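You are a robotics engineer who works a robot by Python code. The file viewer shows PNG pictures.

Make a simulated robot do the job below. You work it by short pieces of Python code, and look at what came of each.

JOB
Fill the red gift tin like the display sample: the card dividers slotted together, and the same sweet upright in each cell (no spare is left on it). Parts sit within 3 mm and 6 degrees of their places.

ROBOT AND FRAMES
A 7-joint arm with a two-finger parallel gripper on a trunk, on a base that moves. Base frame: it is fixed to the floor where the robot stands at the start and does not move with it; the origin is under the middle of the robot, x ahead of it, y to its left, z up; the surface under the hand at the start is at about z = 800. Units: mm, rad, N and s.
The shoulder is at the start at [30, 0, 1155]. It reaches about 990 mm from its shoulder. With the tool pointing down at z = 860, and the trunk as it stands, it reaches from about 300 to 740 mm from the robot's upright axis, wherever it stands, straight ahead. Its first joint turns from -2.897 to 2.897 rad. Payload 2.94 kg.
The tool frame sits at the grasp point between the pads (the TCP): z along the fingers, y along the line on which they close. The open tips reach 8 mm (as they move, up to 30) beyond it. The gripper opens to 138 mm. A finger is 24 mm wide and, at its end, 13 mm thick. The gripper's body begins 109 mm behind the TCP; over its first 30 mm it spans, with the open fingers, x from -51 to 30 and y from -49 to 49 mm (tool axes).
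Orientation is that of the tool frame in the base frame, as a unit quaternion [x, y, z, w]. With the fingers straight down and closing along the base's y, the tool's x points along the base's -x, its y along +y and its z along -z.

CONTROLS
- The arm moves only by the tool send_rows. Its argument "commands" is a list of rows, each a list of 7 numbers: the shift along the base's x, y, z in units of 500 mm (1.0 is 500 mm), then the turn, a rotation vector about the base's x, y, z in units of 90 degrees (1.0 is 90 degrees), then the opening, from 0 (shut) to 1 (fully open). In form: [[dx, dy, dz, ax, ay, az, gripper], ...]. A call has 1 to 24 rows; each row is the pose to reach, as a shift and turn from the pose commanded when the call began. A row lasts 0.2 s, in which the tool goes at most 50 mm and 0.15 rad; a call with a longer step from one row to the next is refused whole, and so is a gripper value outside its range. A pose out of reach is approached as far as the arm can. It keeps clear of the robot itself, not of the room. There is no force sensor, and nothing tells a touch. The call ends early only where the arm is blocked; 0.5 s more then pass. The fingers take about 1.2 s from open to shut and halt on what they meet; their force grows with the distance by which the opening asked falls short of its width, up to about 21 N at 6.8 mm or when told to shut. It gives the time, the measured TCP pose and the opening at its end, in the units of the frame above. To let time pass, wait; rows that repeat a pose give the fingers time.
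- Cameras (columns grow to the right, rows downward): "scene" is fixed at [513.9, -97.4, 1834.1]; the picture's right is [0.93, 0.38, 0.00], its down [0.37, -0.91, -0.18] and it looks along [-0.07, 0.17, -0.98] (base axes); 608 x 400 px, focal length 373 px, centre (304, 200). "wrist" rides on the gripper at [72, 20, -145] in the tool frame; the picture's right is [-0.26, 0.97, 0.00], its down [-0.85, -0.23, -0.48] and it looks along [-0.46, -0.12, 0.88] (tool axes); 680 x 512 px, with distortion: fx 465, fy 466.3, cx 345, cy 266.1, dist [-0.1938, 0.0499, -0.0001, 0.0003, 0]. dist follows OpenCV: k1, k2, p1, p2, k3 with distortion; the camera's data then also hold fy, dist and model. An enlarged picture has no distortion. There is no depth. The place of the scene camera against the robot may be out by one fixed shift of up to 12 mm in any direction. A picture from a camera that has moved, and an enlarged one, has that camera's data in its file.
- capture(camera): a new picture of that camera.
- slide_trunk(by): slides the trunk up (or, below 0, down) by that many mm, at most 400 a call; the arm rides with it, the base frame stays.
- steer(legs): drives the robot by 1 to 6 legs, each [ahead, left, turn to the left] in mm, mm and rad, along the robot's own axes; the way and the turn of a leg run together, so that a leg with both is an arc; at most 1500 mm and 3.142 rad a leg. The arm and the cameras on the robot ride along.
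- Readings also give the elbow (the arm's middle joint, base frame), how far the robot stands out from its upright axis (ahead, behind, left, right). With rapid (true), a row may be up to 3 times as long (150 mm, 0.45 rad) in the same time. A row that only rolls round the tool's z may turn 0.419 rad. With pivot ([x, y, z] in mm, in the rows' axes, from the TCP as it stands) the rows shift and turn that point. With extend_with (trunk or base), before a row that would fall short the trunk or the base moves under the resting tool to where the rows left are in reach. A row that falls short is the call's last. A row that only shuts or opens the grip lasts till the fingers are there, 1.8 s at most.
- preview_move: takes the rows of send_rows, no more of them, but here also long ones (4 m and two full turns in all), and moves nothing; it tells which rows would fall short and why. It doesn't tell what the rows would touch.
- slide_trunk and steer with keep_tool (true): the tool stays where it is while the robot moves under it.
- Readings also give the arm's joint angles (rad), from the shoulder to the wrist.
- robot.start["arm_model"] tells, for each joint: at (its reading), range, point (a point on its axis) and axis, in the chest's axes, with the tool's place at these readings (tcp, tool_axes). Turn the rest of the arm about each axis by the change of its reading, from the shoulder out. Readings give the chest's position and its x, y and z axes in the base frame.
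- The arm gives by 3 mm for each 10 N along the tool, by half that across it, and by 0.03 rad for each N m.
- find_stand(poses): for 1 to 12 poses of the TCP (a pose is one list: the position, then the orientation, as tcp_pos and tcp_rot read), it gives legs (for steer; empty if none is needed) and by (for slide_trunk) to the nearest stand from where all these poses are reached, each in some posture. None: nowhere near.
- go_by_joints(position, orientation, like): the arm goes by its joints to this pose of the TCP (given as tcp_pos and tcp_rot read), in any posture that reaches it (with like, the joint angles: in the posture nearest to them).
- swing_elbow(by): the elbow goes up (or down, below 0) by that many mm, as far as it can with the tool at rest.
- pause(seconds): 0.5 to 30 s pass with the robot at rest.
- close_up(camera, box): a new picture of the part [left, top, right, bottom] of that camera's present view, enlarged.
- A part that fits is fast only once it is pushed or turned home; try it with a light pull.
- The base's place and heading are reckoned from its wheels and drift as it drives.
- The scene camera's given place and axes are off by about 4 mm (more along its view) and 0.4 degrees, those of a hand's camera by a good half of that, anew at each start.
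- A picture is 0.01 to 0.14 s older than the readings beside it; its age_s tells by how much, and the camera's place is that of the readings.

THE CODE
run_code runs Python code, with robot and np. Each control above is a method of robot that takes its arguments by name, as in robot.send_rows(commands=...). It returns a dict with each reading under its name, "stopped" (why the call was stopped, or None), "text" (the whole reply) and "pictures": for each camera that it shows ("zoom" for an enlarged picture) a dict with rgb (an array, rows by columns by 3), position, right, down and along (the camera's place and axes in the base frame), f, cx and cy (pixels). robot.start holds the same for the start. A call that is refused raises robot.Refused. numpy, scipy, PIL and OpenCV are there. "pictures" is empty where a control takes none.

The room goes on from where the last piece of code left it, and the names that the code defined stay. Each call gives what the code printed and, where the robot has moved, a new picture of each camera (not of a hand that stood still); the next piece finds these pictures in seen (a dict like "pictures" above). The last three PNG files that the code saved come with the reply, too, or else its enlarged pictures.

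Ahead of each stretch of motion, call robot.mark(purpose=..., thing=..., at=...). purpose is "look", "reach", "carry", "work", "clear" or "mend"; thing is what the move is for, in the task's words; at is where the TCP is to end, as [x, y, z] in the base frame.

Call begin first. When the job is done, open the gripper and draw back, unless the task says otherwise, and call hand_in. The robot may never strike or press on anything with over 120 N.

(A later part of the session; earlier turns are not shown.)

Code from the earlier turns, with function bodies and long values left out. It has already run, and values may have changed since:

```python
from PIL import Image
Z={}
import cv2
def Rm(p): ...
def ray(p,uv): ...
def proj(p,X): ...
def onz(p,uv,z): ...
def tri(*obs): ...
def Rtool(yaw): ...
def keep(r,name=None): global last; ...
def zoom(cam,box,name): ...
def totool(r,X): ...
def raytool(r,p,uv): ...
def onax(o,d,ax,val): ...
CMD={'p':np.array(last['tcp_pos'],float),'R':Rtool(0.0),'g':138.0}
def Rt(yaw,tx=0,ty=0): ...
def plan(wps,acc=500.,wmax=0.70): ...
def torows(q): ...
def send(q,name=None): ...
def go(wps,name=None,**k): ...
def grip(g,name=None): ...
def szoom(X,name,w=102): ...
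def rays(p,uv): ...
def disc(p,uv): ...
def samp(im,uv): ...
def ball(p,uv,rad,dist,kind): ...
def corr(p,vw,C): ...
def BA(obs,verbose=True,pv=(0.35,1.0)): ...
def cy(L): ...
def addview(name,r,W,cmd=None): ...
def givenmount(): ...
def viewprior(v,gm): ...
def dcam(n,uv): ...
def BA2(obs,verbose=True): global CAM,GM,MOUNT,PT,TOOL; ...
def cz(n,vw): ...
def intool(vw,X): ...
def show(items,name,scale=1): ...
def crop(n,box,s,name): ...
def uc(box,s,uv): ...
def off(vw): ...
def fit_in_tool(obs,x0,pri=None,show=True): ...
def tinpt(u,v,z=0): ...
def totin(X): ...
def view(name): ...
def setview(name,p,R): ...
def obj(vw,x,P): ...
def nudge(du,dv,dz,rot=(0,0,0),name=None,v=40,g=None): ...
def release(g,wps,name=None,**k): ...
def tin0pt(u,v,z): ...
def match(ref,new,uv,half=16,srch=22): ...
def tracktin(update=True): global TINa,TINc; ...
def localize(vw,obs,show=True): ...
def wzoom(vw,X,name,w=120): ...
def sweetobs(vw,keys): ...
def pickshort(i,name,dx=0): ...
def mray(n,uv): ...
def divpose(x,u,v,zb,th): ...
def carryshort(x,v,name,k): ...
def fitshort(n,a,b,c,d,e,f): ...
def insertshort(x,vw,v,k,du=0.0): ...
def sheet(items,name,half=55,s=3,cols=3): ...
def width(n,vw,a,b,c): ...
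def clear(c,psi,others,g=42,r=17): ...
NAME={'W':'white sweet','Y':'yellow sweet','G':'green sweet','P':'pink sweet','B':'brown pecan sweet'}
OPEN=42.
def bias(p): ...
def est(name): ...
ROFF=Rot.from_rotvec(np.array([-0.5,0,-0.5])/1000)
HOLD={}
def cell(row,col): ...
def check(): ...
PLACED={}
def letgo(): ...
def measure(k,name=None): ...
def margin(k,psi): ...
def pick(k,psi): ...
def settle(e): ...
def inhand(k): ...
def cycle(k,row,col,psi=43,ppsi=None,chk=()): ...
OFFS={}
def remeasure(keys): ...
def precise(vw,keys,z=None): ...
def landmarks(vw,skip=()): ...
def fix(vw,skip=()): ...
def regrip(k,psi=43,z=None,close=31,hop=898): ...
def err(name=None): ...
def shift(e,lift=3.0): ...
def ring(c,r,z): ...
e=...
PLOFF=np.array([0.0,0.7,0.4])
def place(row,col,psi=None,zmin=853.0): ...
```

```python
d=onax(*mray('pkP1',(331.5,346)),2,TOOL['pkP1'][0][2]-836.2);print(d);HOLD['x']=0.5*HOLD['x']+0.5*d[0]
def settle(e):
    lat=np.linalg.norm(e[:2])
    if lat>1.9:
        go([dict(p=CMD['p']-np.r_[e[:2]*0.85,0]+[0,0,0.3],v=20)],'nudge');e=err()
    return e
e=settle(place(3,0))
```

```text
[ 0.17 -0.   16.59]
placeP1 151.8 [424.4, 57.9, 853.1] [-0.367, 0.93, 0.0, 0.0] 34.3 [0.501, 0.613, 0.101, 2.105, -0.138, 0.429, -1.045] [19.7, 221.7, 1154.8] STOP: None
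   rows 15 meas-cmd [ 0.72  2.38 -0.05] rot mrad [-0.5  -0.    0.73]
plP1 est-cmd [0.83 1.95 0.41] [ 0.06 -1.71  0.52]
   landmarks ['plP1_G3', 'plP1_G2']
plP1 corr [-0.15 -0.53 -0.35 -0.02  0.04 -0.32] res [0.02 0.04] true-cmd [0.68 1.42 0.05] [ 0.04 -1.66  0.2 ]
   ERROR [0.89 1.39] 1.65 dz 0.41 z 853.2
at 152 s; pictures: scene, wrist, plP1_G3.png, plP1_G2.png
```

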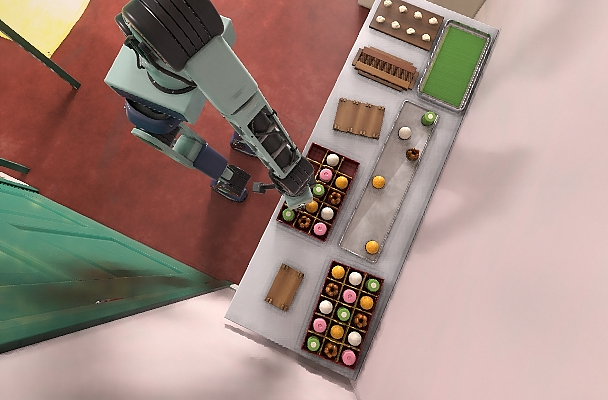

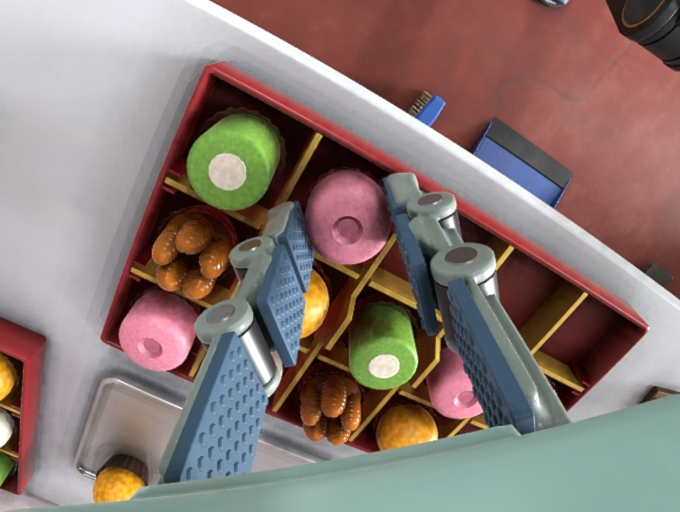

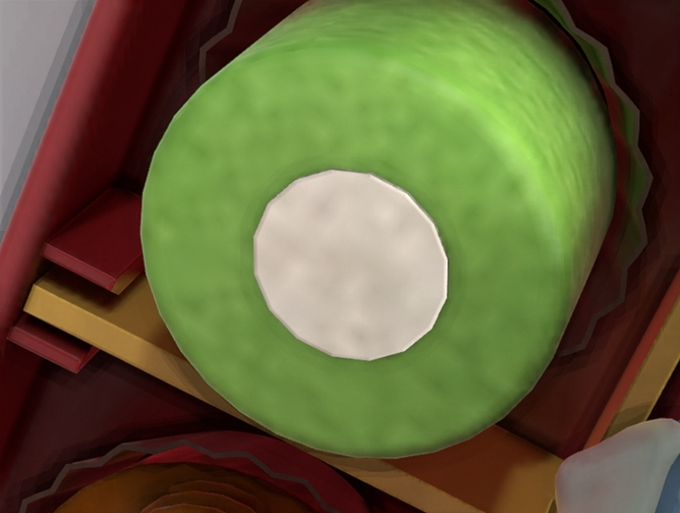

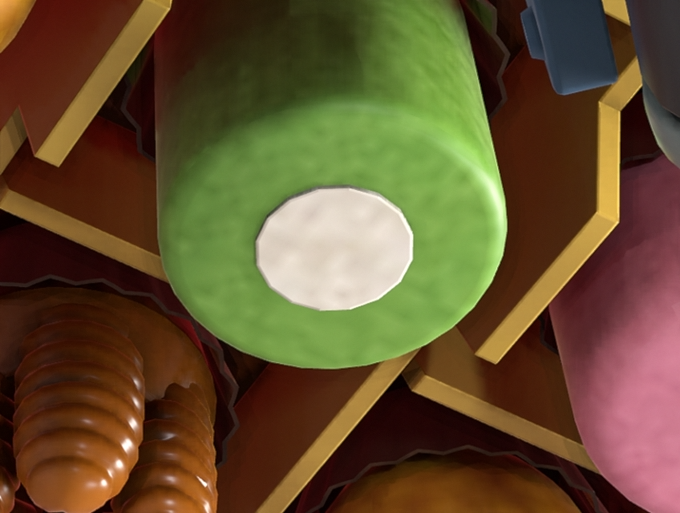

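```python
PLOFF=np.array([0.2,1.0,0.4])
def cycle(k,row,col,psi=43,chk=()):
    letgo();pick(k,psi);inhand(k);tracktin();remeasure(chk)
    if 32.5<HOLD['gap']<37 and abs(HOLD['x'])<4: return settle(place(row,col))
    print('odd grasp')
e=cycle('W2',2,0,chk=['P1','G3','Y3','G2'])
```

```text
relP1 152.3 [424.5, 58.0, 853.1] [-0.367, 0.93, 0.0, 0.0] 41.7 [0.501, 0.613, 0.099, 2.105, -0.138, 0.429, -1.045] [19.7, 221.6, 1154.7] STOP: None
   rows 1 meas-cmd [ 0.82  2.48 -0.05] rot mrad [-0.5  -0.    0.73]
   opening 50.0 margin 7.0
pickW2 156.3 [639.8, 352.2, 851.8] [-0.367, 0.93, 0.0, 0.0] 34.8 [-0.141, 0.984, 0.124, 1.3, -0.136, 0.866, -0.452] [19.8, 221.6, 1154.7] STOP: None
   rows 14 meas-cmd [-1.12  1.47 -0.95] rot mrad [-0.5  -0.    0.73]
pkW2 est-cmd [-1.07  1.15 -0.76] [-0.49 -0.24  0.33]
   sweet in tool [-0.32 -0.63 31.44] gap 34.8
   seen in tool [ 0.6  -0.1  30.64]
-73 -121.5 [-4.17  0.13] 0.993
73 -121.5 [-4.02  0.25] 0.988
-73 121.5 [-4.08  0.28] 0.988
73 121.5 [-4.19  0.13] 0.99
tin [473.61 101.66 820.  ] -2.340522386731322
   score 0.91
   P1 (3, 0) off [1.4  1.61] = 2.13
   G3 (4, 0) off [1.36 0.39] = 1.41
   Y3 (3, 1) off [1.53 0.55] = 1.62
   G2 (2, 1) off [ 0.21 -0.3 ] = 0.37
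placeW2 159.4 [426.3, 105.5, 852.9] [-0.367, 0.93, -0.001, -0.001] 34.8 [0.386, 0.593, 0.098, 2.154, -0.141, 0.4, -0.927] [19.8, 221.6, 1154.8] STOP: None
   rows 14 meas-cmd [ 0.98  2.05 -0.25] rot mrad [-3.09  1.13  0.73]
plW2 est-cmd [0.96 1.24 0.34] [-2.08  0.97 -0.33]
   landmarks ['plW2_G3', 'plW2_Y2', 'plW2_Y4']
plW2 corr [-0.    0.38 -1.06  1.37  2.53 -0.37] res [0.01 0.09 0.13] true-cmd [ 0.96  1.62 -0.72] [-0.71  3.5  -0.7 ]
   ERROR [0.78 1.26] 1.48 dz 0.99 z 852.4
at 159 s; pictures: scene, wrist, plW2_G3.png, plW2_Y2.png, plW2_Y4.png
```

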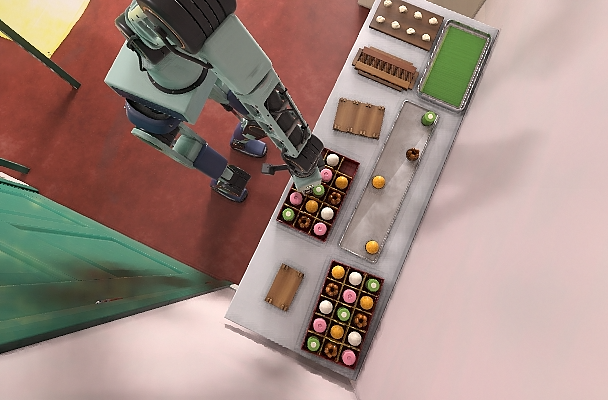

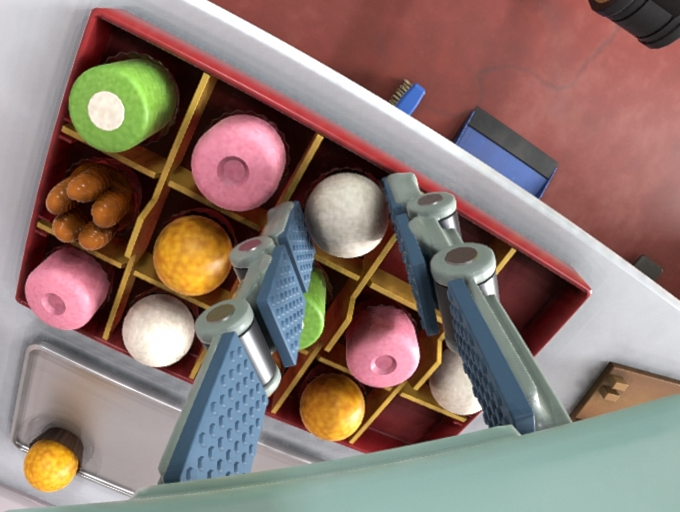

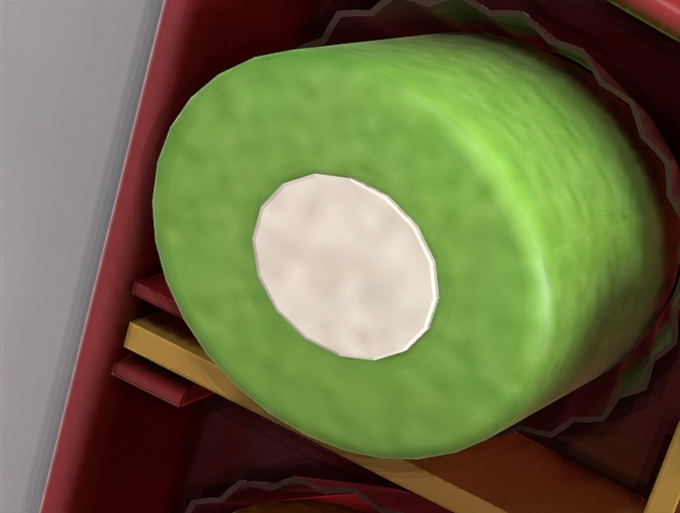

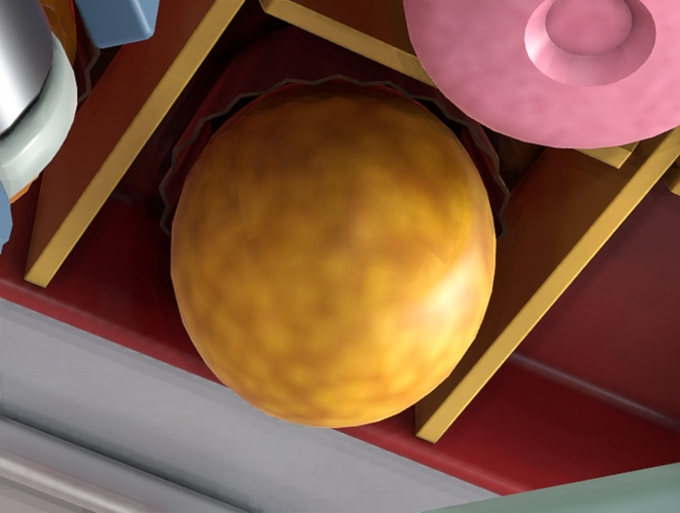

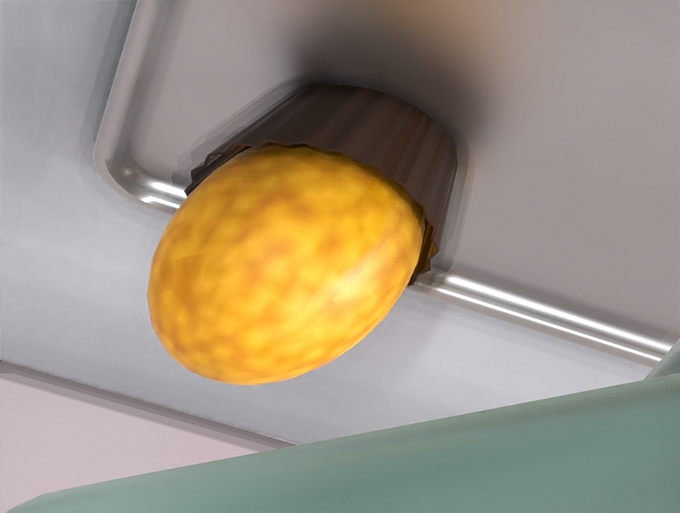

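```python
PLOFF=np.array([0.8,1.9,0.2])
e=cycle('B1',1,0,chk=['W2','P1','G2','P2'])
```

```text
relW2 160.0 [426.3, 105.6, 853.1] [-0.367, 0.93, 0.0, 0.0] 41.6 [0.386, 0.593, 0.098, 2.155, -0.143, 0.4, -0.925] [19.7, 221.6, 1154.7] STOP: None
   rows 1 meas-cmd [ 0.98  2.15 -0.05] rot mrad [-0.5  -0.    0.73]
   opening 50.0 margin 7.0
pickB1 163.3 [685.7, 300.5, 855.1] [-0.367, 0.93, -0.001, -0.001] 33.9 [-0.072, 1.08, 0.103, 1.096, -0.11, 0.972, -0.571] [19.7, 224.1, 1156.1] STOP: None
   rows 13 meas-cmd [ 2.14 -0.48  0.85] rot mrad [-3.09  1.13  0.73]
pkB1 est-cmd [1.63 0.05 0.68] [-2.03  0.31  0.88]
   sweet in tool [ 0.86  2.04 34.38] gap 33.9
-73 -121.5 [-4.18  0.13] 0.993
73 -121.5 [-4.02  0.26] 0.988
-73 121.5 [-4.07  0.28] 0.987
73 121.5 [-4.17  0.11] 0.99
tin [473.62 101.66 820.  ] -2.3430500504084146
   W2 (2, 0) off [0.77 1.  ] = 1.26
   score 0.91
   P1 (3, 0) off [1.39 1.61] = 2.13
   G2 (2, 1) off [ 0.2  -0.31] = 0.37
   score 0.9
   P2 (1, 1) off [ 1.16 -0.25] = 1.19
placeB1 166.2 [428.0, 150.4, 854.5] [-0.367, 0.93, -0.001, -0.001] 33.9 [0.258, 0.574, 0.084, 2.189, -0.126, 0.384, -0.824] [19.7, 224.1, 1156.1] STOP: None
   rows 13 meas-cmd [ 0.83 -0.92 -0.03] rot mrad [-3.09  1.13  0.73]
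plB1 est-cmd [0.13 0.1  0.5 ] [-1.56  0.54  1.14]
   landmarks ['plB1_W2', 'plB1_G2', 'plB1_Y3', 'plB1_W1']
plB1 corr [ 0.15 -0.12 -0.18  0.29 -0.02 -0.69] res [0.03 0.03 0.04 0.07] true-cmd [ 0.28 -0.03  0.32] [-1.27  0.52  0.45]
   ERROR [-0.39 -1.32] 1.38 dz 0.47 z 854.9
at 166 s; pictures: scene, wrist, plB1_G2.png, plB1_Y3.png, plB1_W1.png
```

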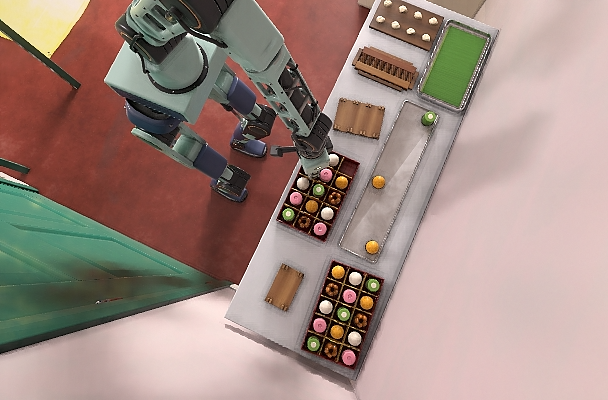

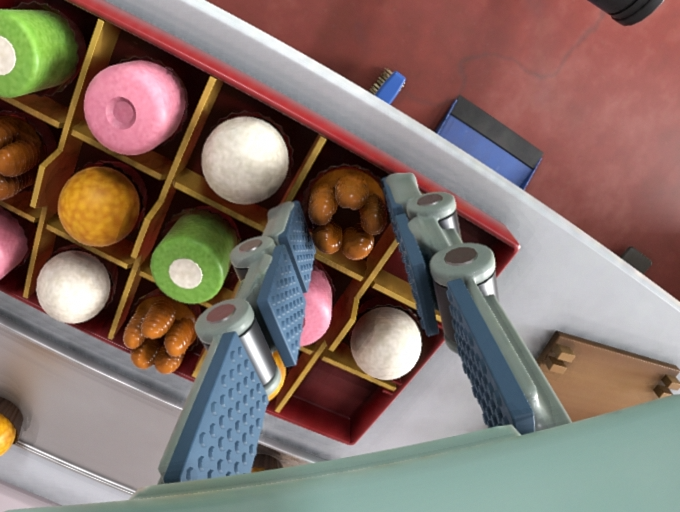

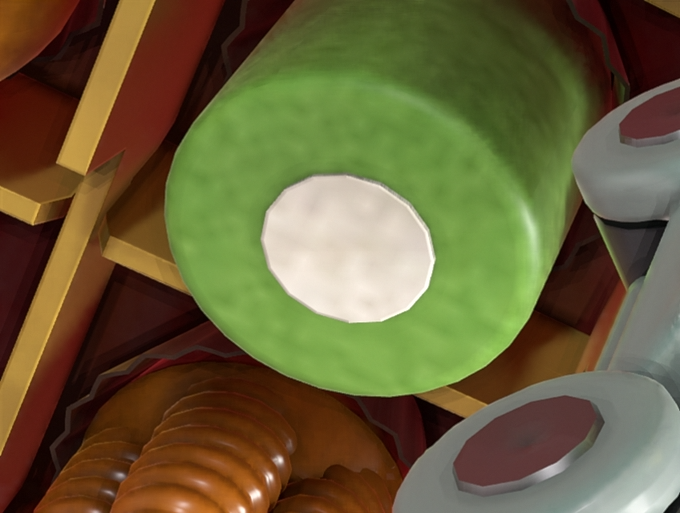

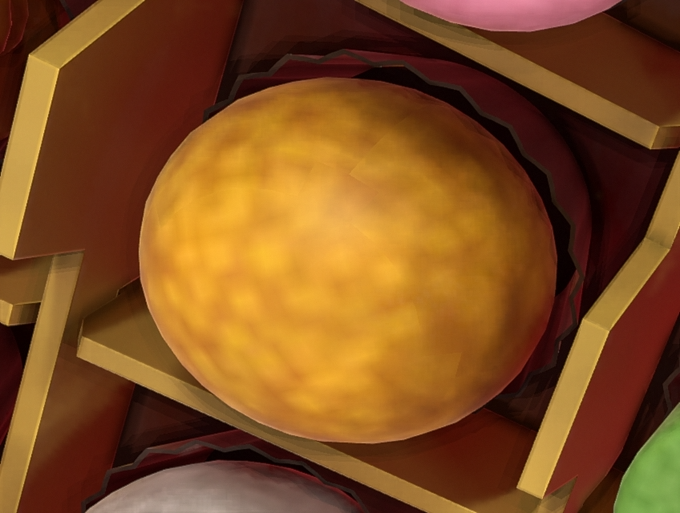

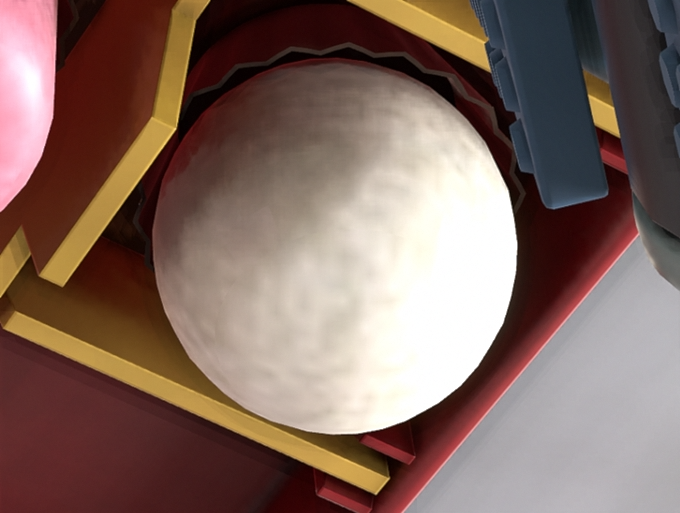

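```python
PLOFF=np.array([0.3,0.5,0.3])
e=cycle('Y1',0,0,chk=['W2','G2'])
```

```text
relB1 166.8 [427.9, 150.4, 854.8] [-0.367, 0.93, -0.001, -0.001] 41.5 [0.258, 0.574, 0.084, 2.189, -0.126, 0.384, -0.824] [19.6, 224.1, 1156.1] STOP: None
   rows 1 meas-cmd [ 0.73 -0.92  0.27] rot mrad [-3.09  1.13  0.73]
   opening 50.0 margin 7.0
pickY1 169.7 [620.7, 189.0, 853.8] [-0.367, 0.93, -0.001, -0.001] 34.0 [0.127, 0.908, 0.106, 1.463, -0.12, 0.78, -0.73] [19.7, 224.1, 1156.1] STOP: None
   rows 11 meas-cmd [-0.41  0.81  1.05] rot mrad [-3.09  1.13  0.73]
pkY1 est-cmd [-0.36  0.33  0.25] [-2.72  1.15  0.09]
   sweet in tool [-0.43  0.47 32.45] gap 34.0
   seen in tool [-0.05 -0.14 31.65]
-73 -121.5 [-4.18  0.14] 0.993
73 -121.5 [-4.01  0.25] 0.989
-73 121.5 [-4.07  0.32] 0.99
73 121.5 [0. 0.] 0.0
tin [473.64 101.7  820.  ] -2.346530781905714
   W2 (2, 0) off [0.73 0.92] = 1.17
   G2 (2, 1) off [ 0.19 -0.35] = 0.4
placeY1 172.3 [429.8, 199.6, 853.1] [-0.367, 0.93, -0.001, -0.001] 34.0 [0.14, 0.574, 0.093, 2.201, -0.141, 0.374, -0.682] [19.7, 224.1, 1156.1] STOP: None
   rows 11 meas-cmd [ 0.81 -0.52 -0.15] rot mrad [-3.09  1.13  0.73]
plY1 est-cmd [ 0.57 -0.51  0.38] [-2.03  1.13  1.35]
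   landmarks ['plY1_W2', 'plY1_G2']
plY1 corr [-0.25  0.61 -0.41  0.19  0.12  0.07] res [0.01 0.05] true-cmd [ 0.32  0.1  -0.03] [-1.84  1.25  1.42]
   ERROR [ 0.21 -0.1 ] 0.23 dz 0.77 z 853.2
at 172 s; pictures: scene, wrist, mG2.png, plY1_W2.png, plY1_G2.png
```

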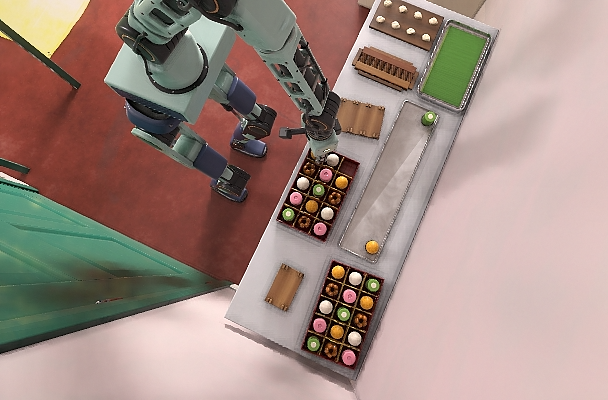

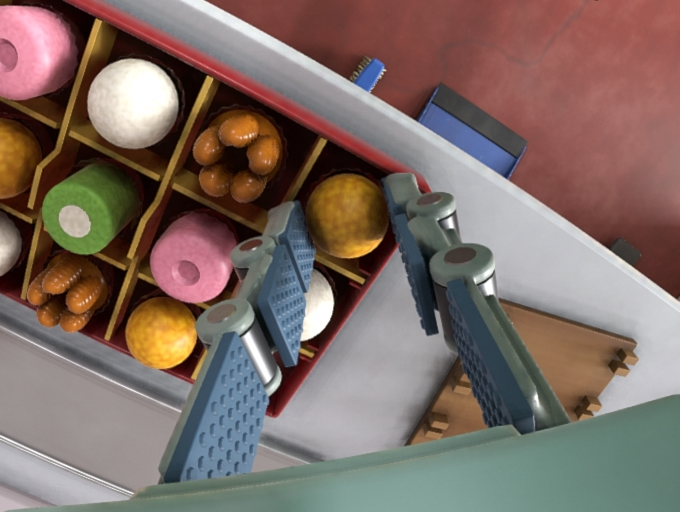

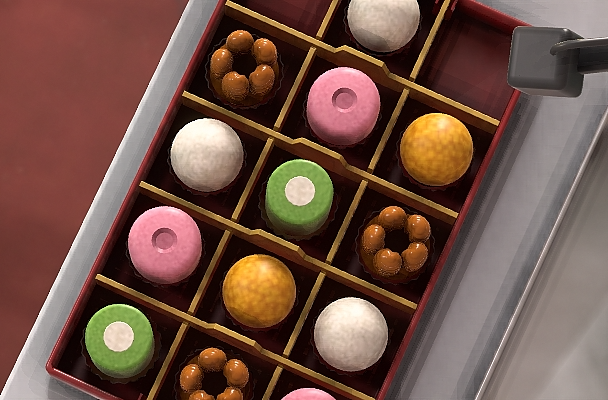

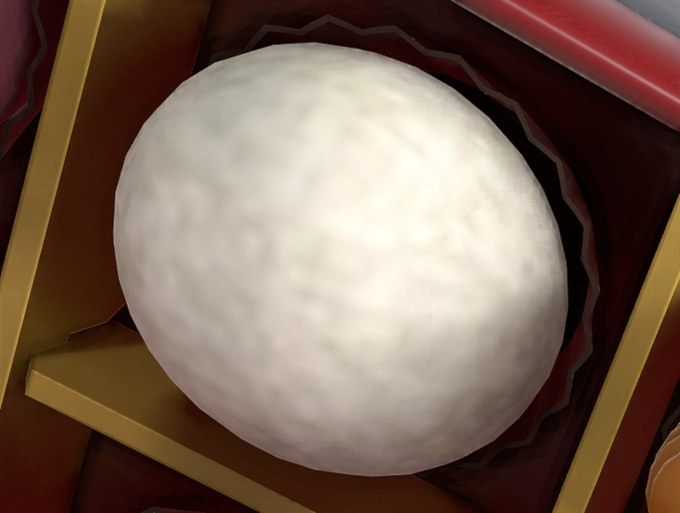

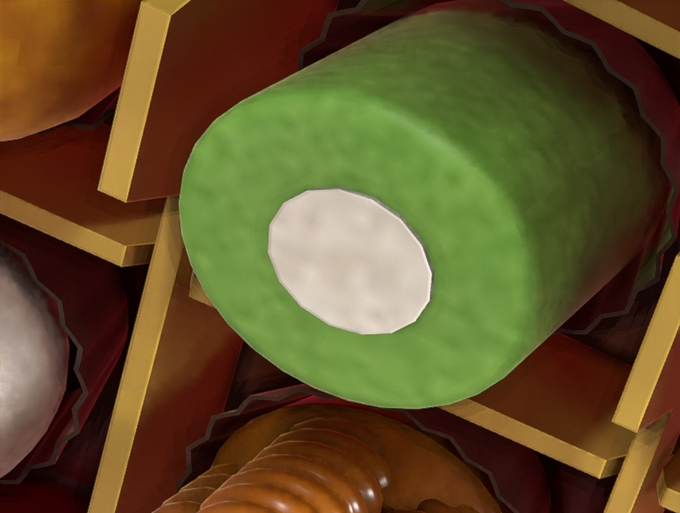

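```python
e=cycle('G1',0,2,chk=['Y1','B1','W1','Y2'])
```

```text
relY1 172.9 [429.8, 199.6, 853.1] [-0.367, 0.93, -0.001, -0.001] 42.4 [0.138, 0.574, 0.093, 2.201, -0.141, 0.374, -0.682] [19.6, 224.1, 1156.1] STOP: None
   rows 1 meas-cmd [ 0.81 -0.52 -0.15] rot mrad [-3.09  1.13  0.73]
   opening 50.0 margin 7.0
pickG1 176.5 [690.0, 416.4, 854.5] [-0.367, 0.93, -0.001, -0.002] 34.1 [-0.243, 1.18, 0.122, 0.887, -0.129, 1.084, -0.403] [19.6, 224.1, 1156.1] STOP: None
   rows 13 meas-cmd [0.52 0.23 0.25] rot mrad [-3.83  2.99  0.74]
pkG1 est-cmd [-0.2   0.13  0.27] [-3.24  1.69  0.7 ]
   sweet in tool [-0.49  0.73 33.97] gap 34.1
   seen in tool [-0.11 -0.06 14.47]
-73 -121.5 [-4.18  0.13] 0.993
73 -121.5 [-4.02  0.25] 0.989
-73 121.5 [-4.08  0.32] 0.987
73 121.5 [-4.2   0.11] 0.989
tin [473.61 101.67 820.  ] -2.3429548490792795
   Y1 (0, 0) off [ 0.32 -0.16] = 0.36
   score 0.61
   B1 (1, 0) off [-0.03 -1.24] = 1.24
   W1 (0, 1) off [0.48 0.8 ] = 0.93
   Y2 (1, 2) off [1.02 0.05] = 1.02
placeG1 179.5 [527.2, 195.5, 854.5] [-0.367, 0.93, -0.001, -0.002] 34.1 [0.12, 0.721, 0.086, 1.857, -0.108, 0.571, -0.717] [18.2, 222.7, 1153.9] STOP: None
   rows 13 meas-cmd [ 1.48 -0.6   0.48] rot mrad [-3.83  2.99  0.74]
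plG1 est-cmd [ 1.16 -1.18  0.78] [-3.06  2.02  0.73]
   landmarks ['plG1_W1', 'plG1_Y2']
plG1 corr [-0.51  1.57 -0.75  0.31  0.07 -0.3 ] res [0.06 0.11] true-cmd [0.66 0.39 0.04] [-2.75  2.09  0.43]
   ERROR [0.51 0.18] 0.54 dz 0.09 z 854.1
at 180 s; pictures: scene, wrist, mY2.png, plG1_W1.png, plG1_Y2.png
```

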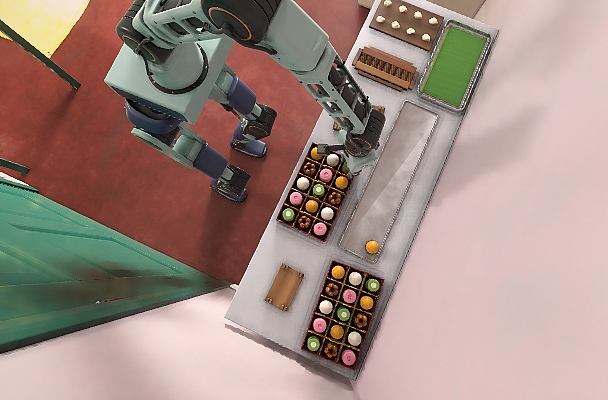

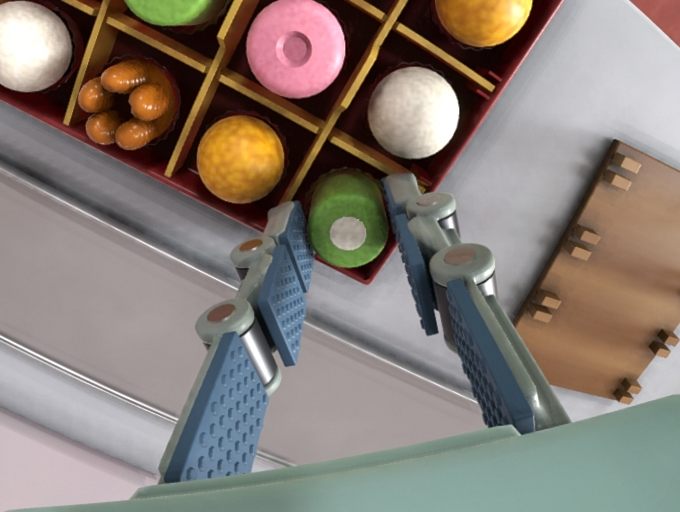

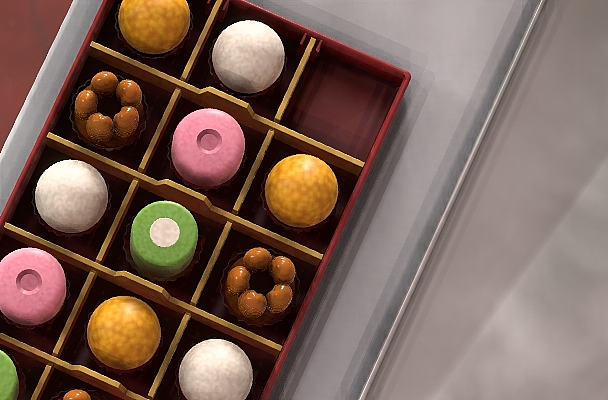

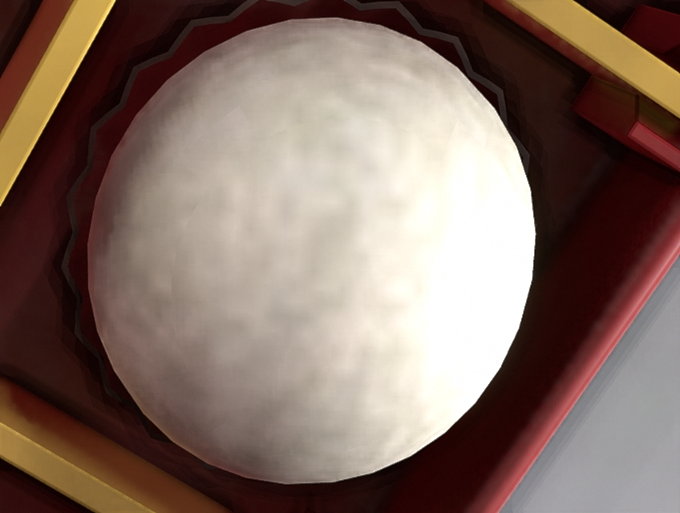

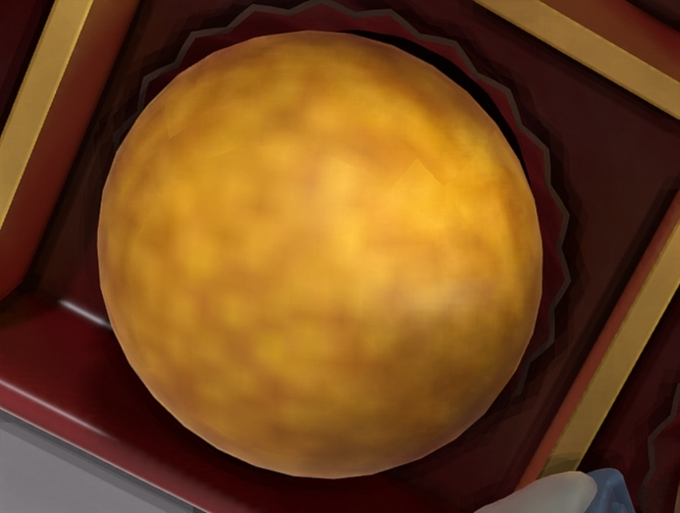

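```python
letgo()
robot.mark(purpose='clear',thing='filled gift tin',at=[400,150,1050])
p0=CMD['p'].copy()
q=plan([dict(p=[p0[0],p0[1],925],r=30,v=170),dict(p=[400,150,1050],R=Rtool(5),g=138)])
q[:,6]=np.where(q[:,2]<895,OPEN,q[:,6])
send(q,'back');est('Z')
tracktin();remeasure(list(PLACED))
fix('Z')
zoom('scene',[262,135,378,252],'fin_tin');zoom('scene',[280,255,400,376],'fin_samp')
Image.fromarray(np.hstack([cv2.resize(Z[n]['rgb'][:,130:480],None,fx=2,fy=2,interpolation=cv2.INTER_CUBIC) for n in('fin_tin','fin_samp')])).save('a.png')
```

```text
relG1 180.1 [527.1, 196.5, 854.4] [-0.367, 0.93, 0.0, -0.002] 42.2 [0.122, 0.723, 0.087, 1.857, -0.108, 0.571, -0.717] [18.3, 222.6, 1153.8] STOP: None
   rows 1 meas-cmd [1.38 0.4  0.38] rot mrad [-1.97  3.72  0.74]
back 182.4 [399.2, 149.4, 1050.7] [-0.042, 0.999, -0.002, -0.001] 138.0 [0.168, 0.079, -0.035, 2.154, -0.002, 0.911, -0.288] [18.4, 222.7, 1153.9] STOP: None
   rows 9 meas-cmd [-0.8 -0.6  0.7] rot mrad [-4.08  1.82 -3.23]
Z est-cmd [-0.62 -0.01  0.78] [-4.1   1.26 -2.22]
-73 -121.5 [-4.17  0.13] 0.993
73 -121.5 [-4.02  0.25] 0.989
-73 121.5 [-4.08  0.3 ] 0.987
73 121.5 [-4.2  0.1] 0.989
tin [473.61 101.66 820.  ] -2.341978568143535
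   G2 (2, 1) off [ 0.22 -0.3 ] = 0.37
   score 0.9
   P2 (1, 1) off [ 1.17 -0.25] = 1.19
   W1 (0, 1) off [0.48 0.81] = 0.94
   Y3 (3, 1) off [1.55 0.56] = 1.64
   score 0.58
   B3 (4, 1) off [1.39 1.47] = 2.02
   W3 (3, 2) off [ 0.22 -0.15] = 0.26
   G3 (4, 0) off [1.35 0.38] = 1.41
   score 0.91
   P3 (4, 2) off [-0.21  0.87] = 0.89
   score 0.73
   B2 (2, 2) off [1.97 0.11] = 1.97
   Y2 (1, 2) off [1.01 0.04] = 1.01
   score 0.91
   P1 (3, 0) off [1.4  1.61] = 2.14
   W2 (2, 0) off [0.77 0.99] = 1.25
   score 0.62
   B1 (1, 0) off [-0.04 -1.24] = 1.24
   Y1 (0, 0) off [ 0.31 -0.15] = 0.35
   G1 (0, 2) off [0.57 0.21] = 0.61
   landmarks ['Z_Y1', 'Z_G3']
Z corr [ 1.22  0.12  0.12  0.22 -1.05 -0.17] res [0.04 0.01] true-cmd [0.6  0.11 0.9 ] [-3.87  0.21 -2.39]
at 182 s; pictures: scene, wrist, fin_tin.png, fin_samp.png, a.png
```

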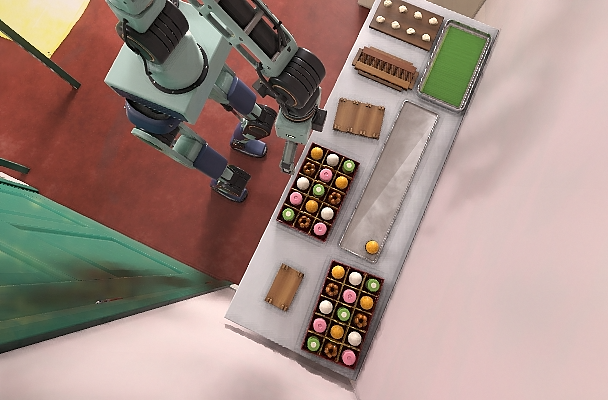

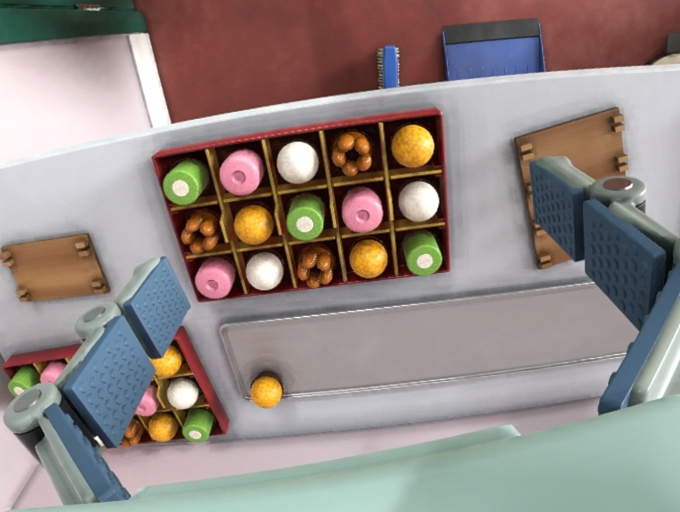

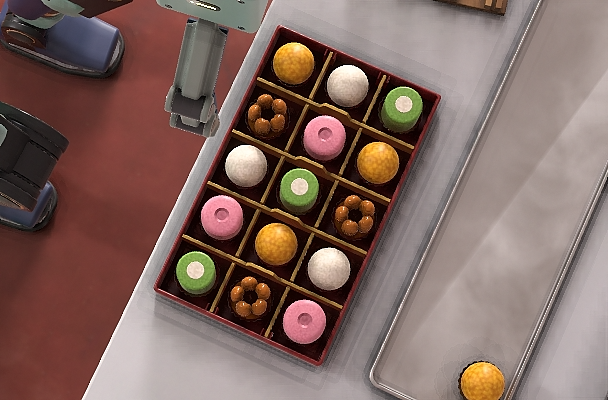

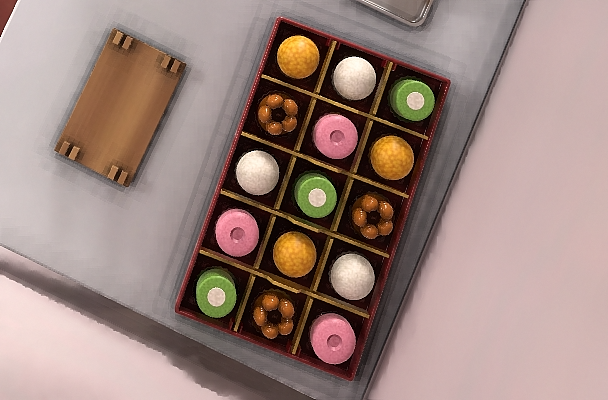

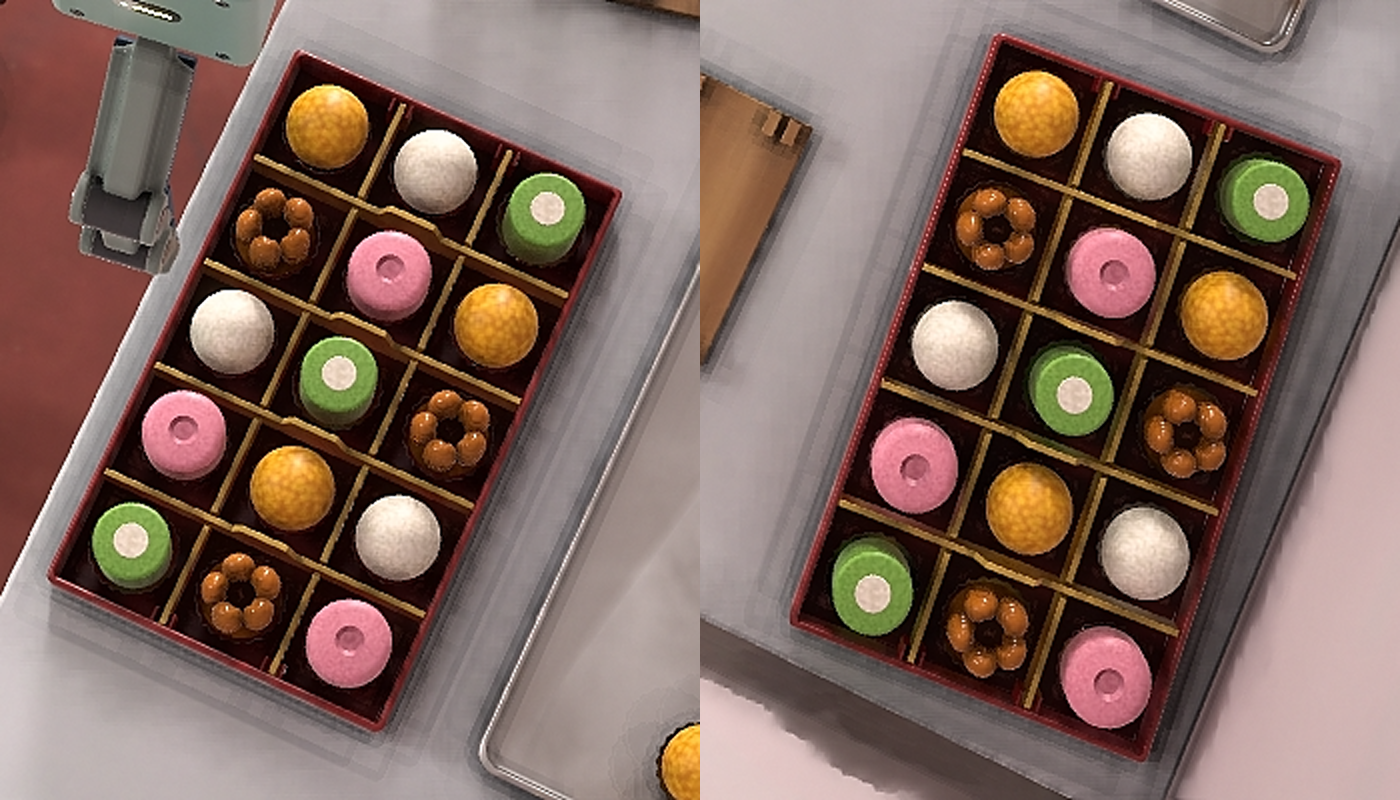

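```python
ks=['Y1','G3','W2','Y2','W3','G2','W1','G1','Y3'];localize('Z',sweetobs('Z',ks))
items=[]
for k in ['P1','B3','B2']:
    c=cell(*PLACED[k]);wzoom('Z',np.r_[c[:2],825],'Z'+k,w=113)
    items.append((cz('Z'+k,'Z'),[ring(c,18.5,815.5)]+([ring(c,5.7,836.2)] if k[0]=='P' else [ring(c,10.8,834.6)])))
show(items,'a')
tabs=[np.array([tinpt(u,v,z) for u,z in[(-70.8,820),(-14.1,820),(-10,832),(10,832),(14.1,820),(70.8,820)]]) for v in(-72.5,-24.2,24.2,72.5)]+[np.array([tinpt(u,-119,820),tinpt(u,119,820)]) for u in(-24.2,24.2)]
zoom('wrist',[140,130,320,310],'Zl');zoom('wrist',[290,100,470,290],'Zr')
show([(cz('Zl','Z'),tabs),(cz('Zr','Z'),tabs)],'b',2)
```

```text
Z corr [ 1.22  0.08 -0.01  0.16 -1.04 -0.08] res [0.03 0.03 0.05 0.06 0.03 0.06 0.06 0.04 0.05] true-cmd [0.6  0.07 0.76] [-3.94  0.22 -2.3 ]
at 182 s; pictures: a.png, Zl.png, Zr.png
```

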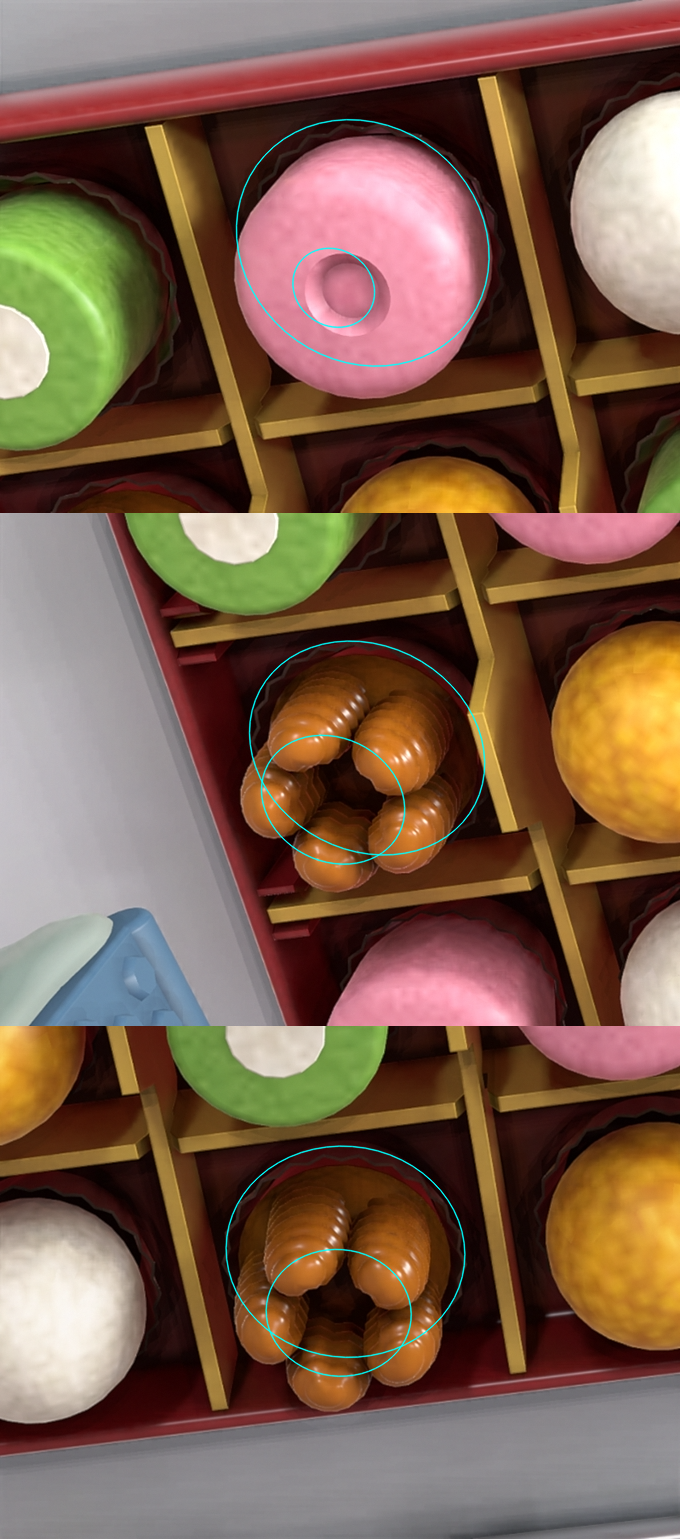

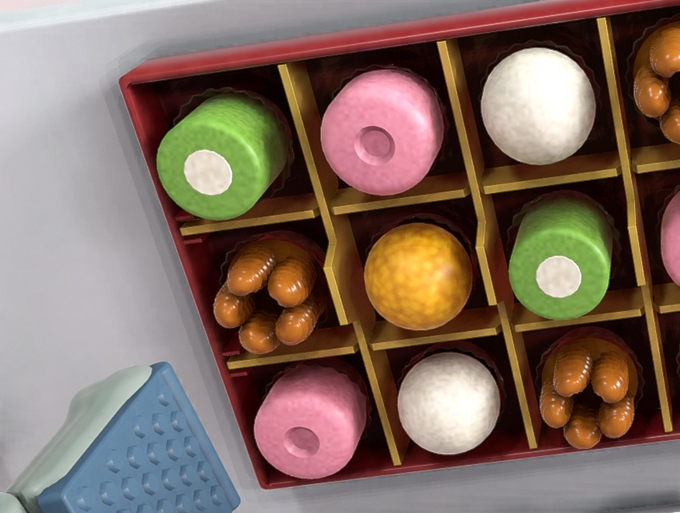

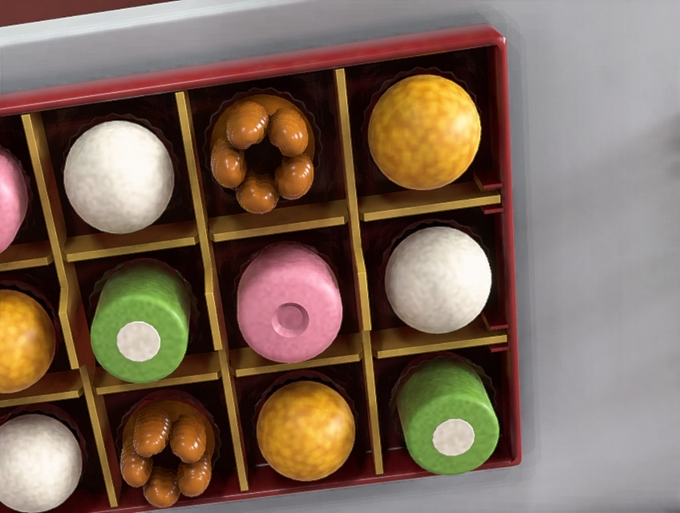

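View /workdir/runs/start0/b.png

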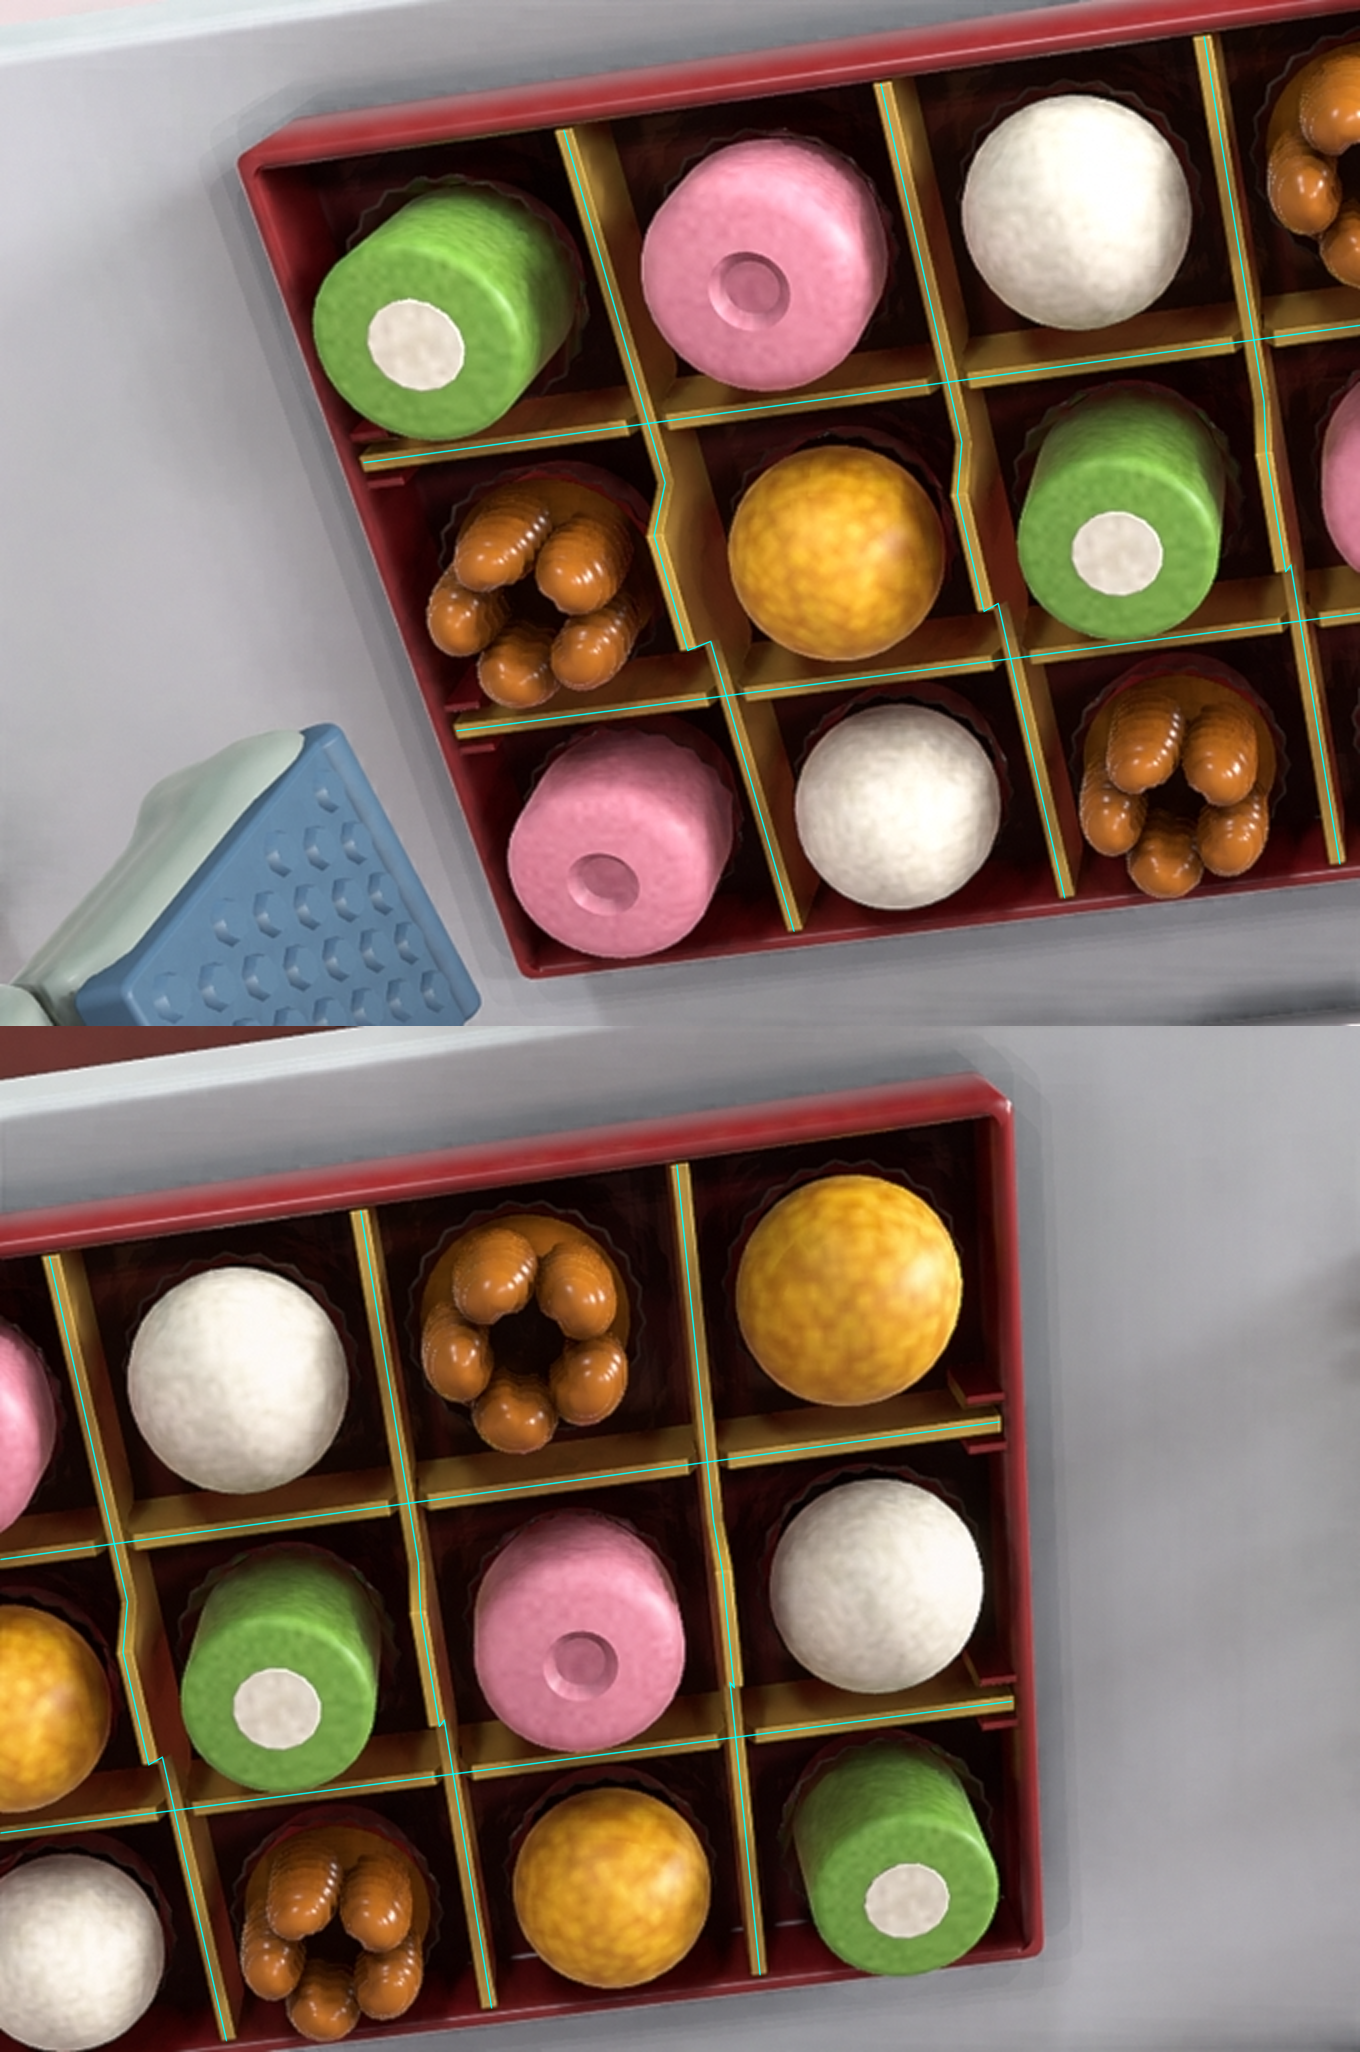

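```python
print('P1',totin(onz(cz('ZP1','Z'),(347.5,294),836.2))-totin(cell(3,0)))
zoom('scene',[262,135,378,252],'fin_tin')
# divider top ends, wrist view; the height is where the ray meets the wall line
for n,uv,v in [('Zl',(283,66),-72.5),('Zl',(443,42),-24.2),('Zl',(602,19),24.2),('Zr',(339,69),72.5)]:
    print('near end',v,totin(onz(cz(n,'Z'),uv,820)))
for n,uv,v in [('Zl',(397,464),-72.5),('Zl',(533,447),-24.2),('Zr',(244,489),24.2),('Zr',(379,472),72.5)]:
    print('far end',v,totin(onz(cz(n,'Z'),uv,820)))
for n,uv in [('Zl',(181,230)),('Zl',(229,364)),('Zr',(500,199)),('Zr',(507,339))]: print('long end',totin(onz(cz(n,'Z'),uv,820)))
```

```text
P1 [  1.19   1.75 836.2 ]
near end -72.5 [-70.32 -72.16 820.  ]
near end -24.2 [-70.51 -23.35 820.  ]
near end 24.2 [-70.45  24.27 820.  ]
near end 72.5 [-70.73  72.81 820.  ]
far end -72.5 [ 70.34 -72.22 820.  ]
far end -24.2 [ 70.27 -23.7  820.  ]
far end 24.2 [ 70.11  23.82 820.  ]
far end 72.5 [ 69.99  72.38 820.  ]
long end [ -24.49 -119.02  820.  ]
long end [  23.92 -118.5   820.  ]
long end [-23.66 119.18 820.  ]
long end [ 24.95 119.5  820.  ]
at 182 s; pictures: fin_tin.png
```

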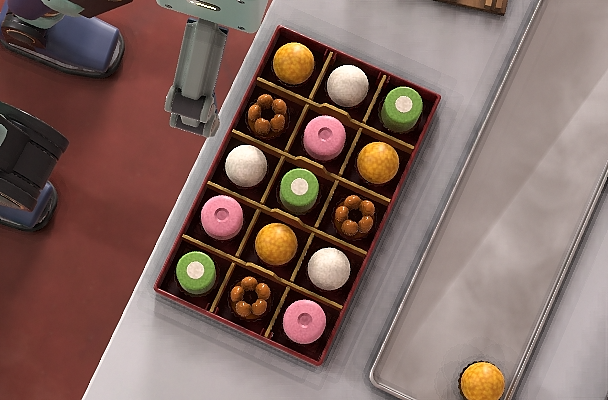

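Request:
hand_in()

```text
Handed in.
```

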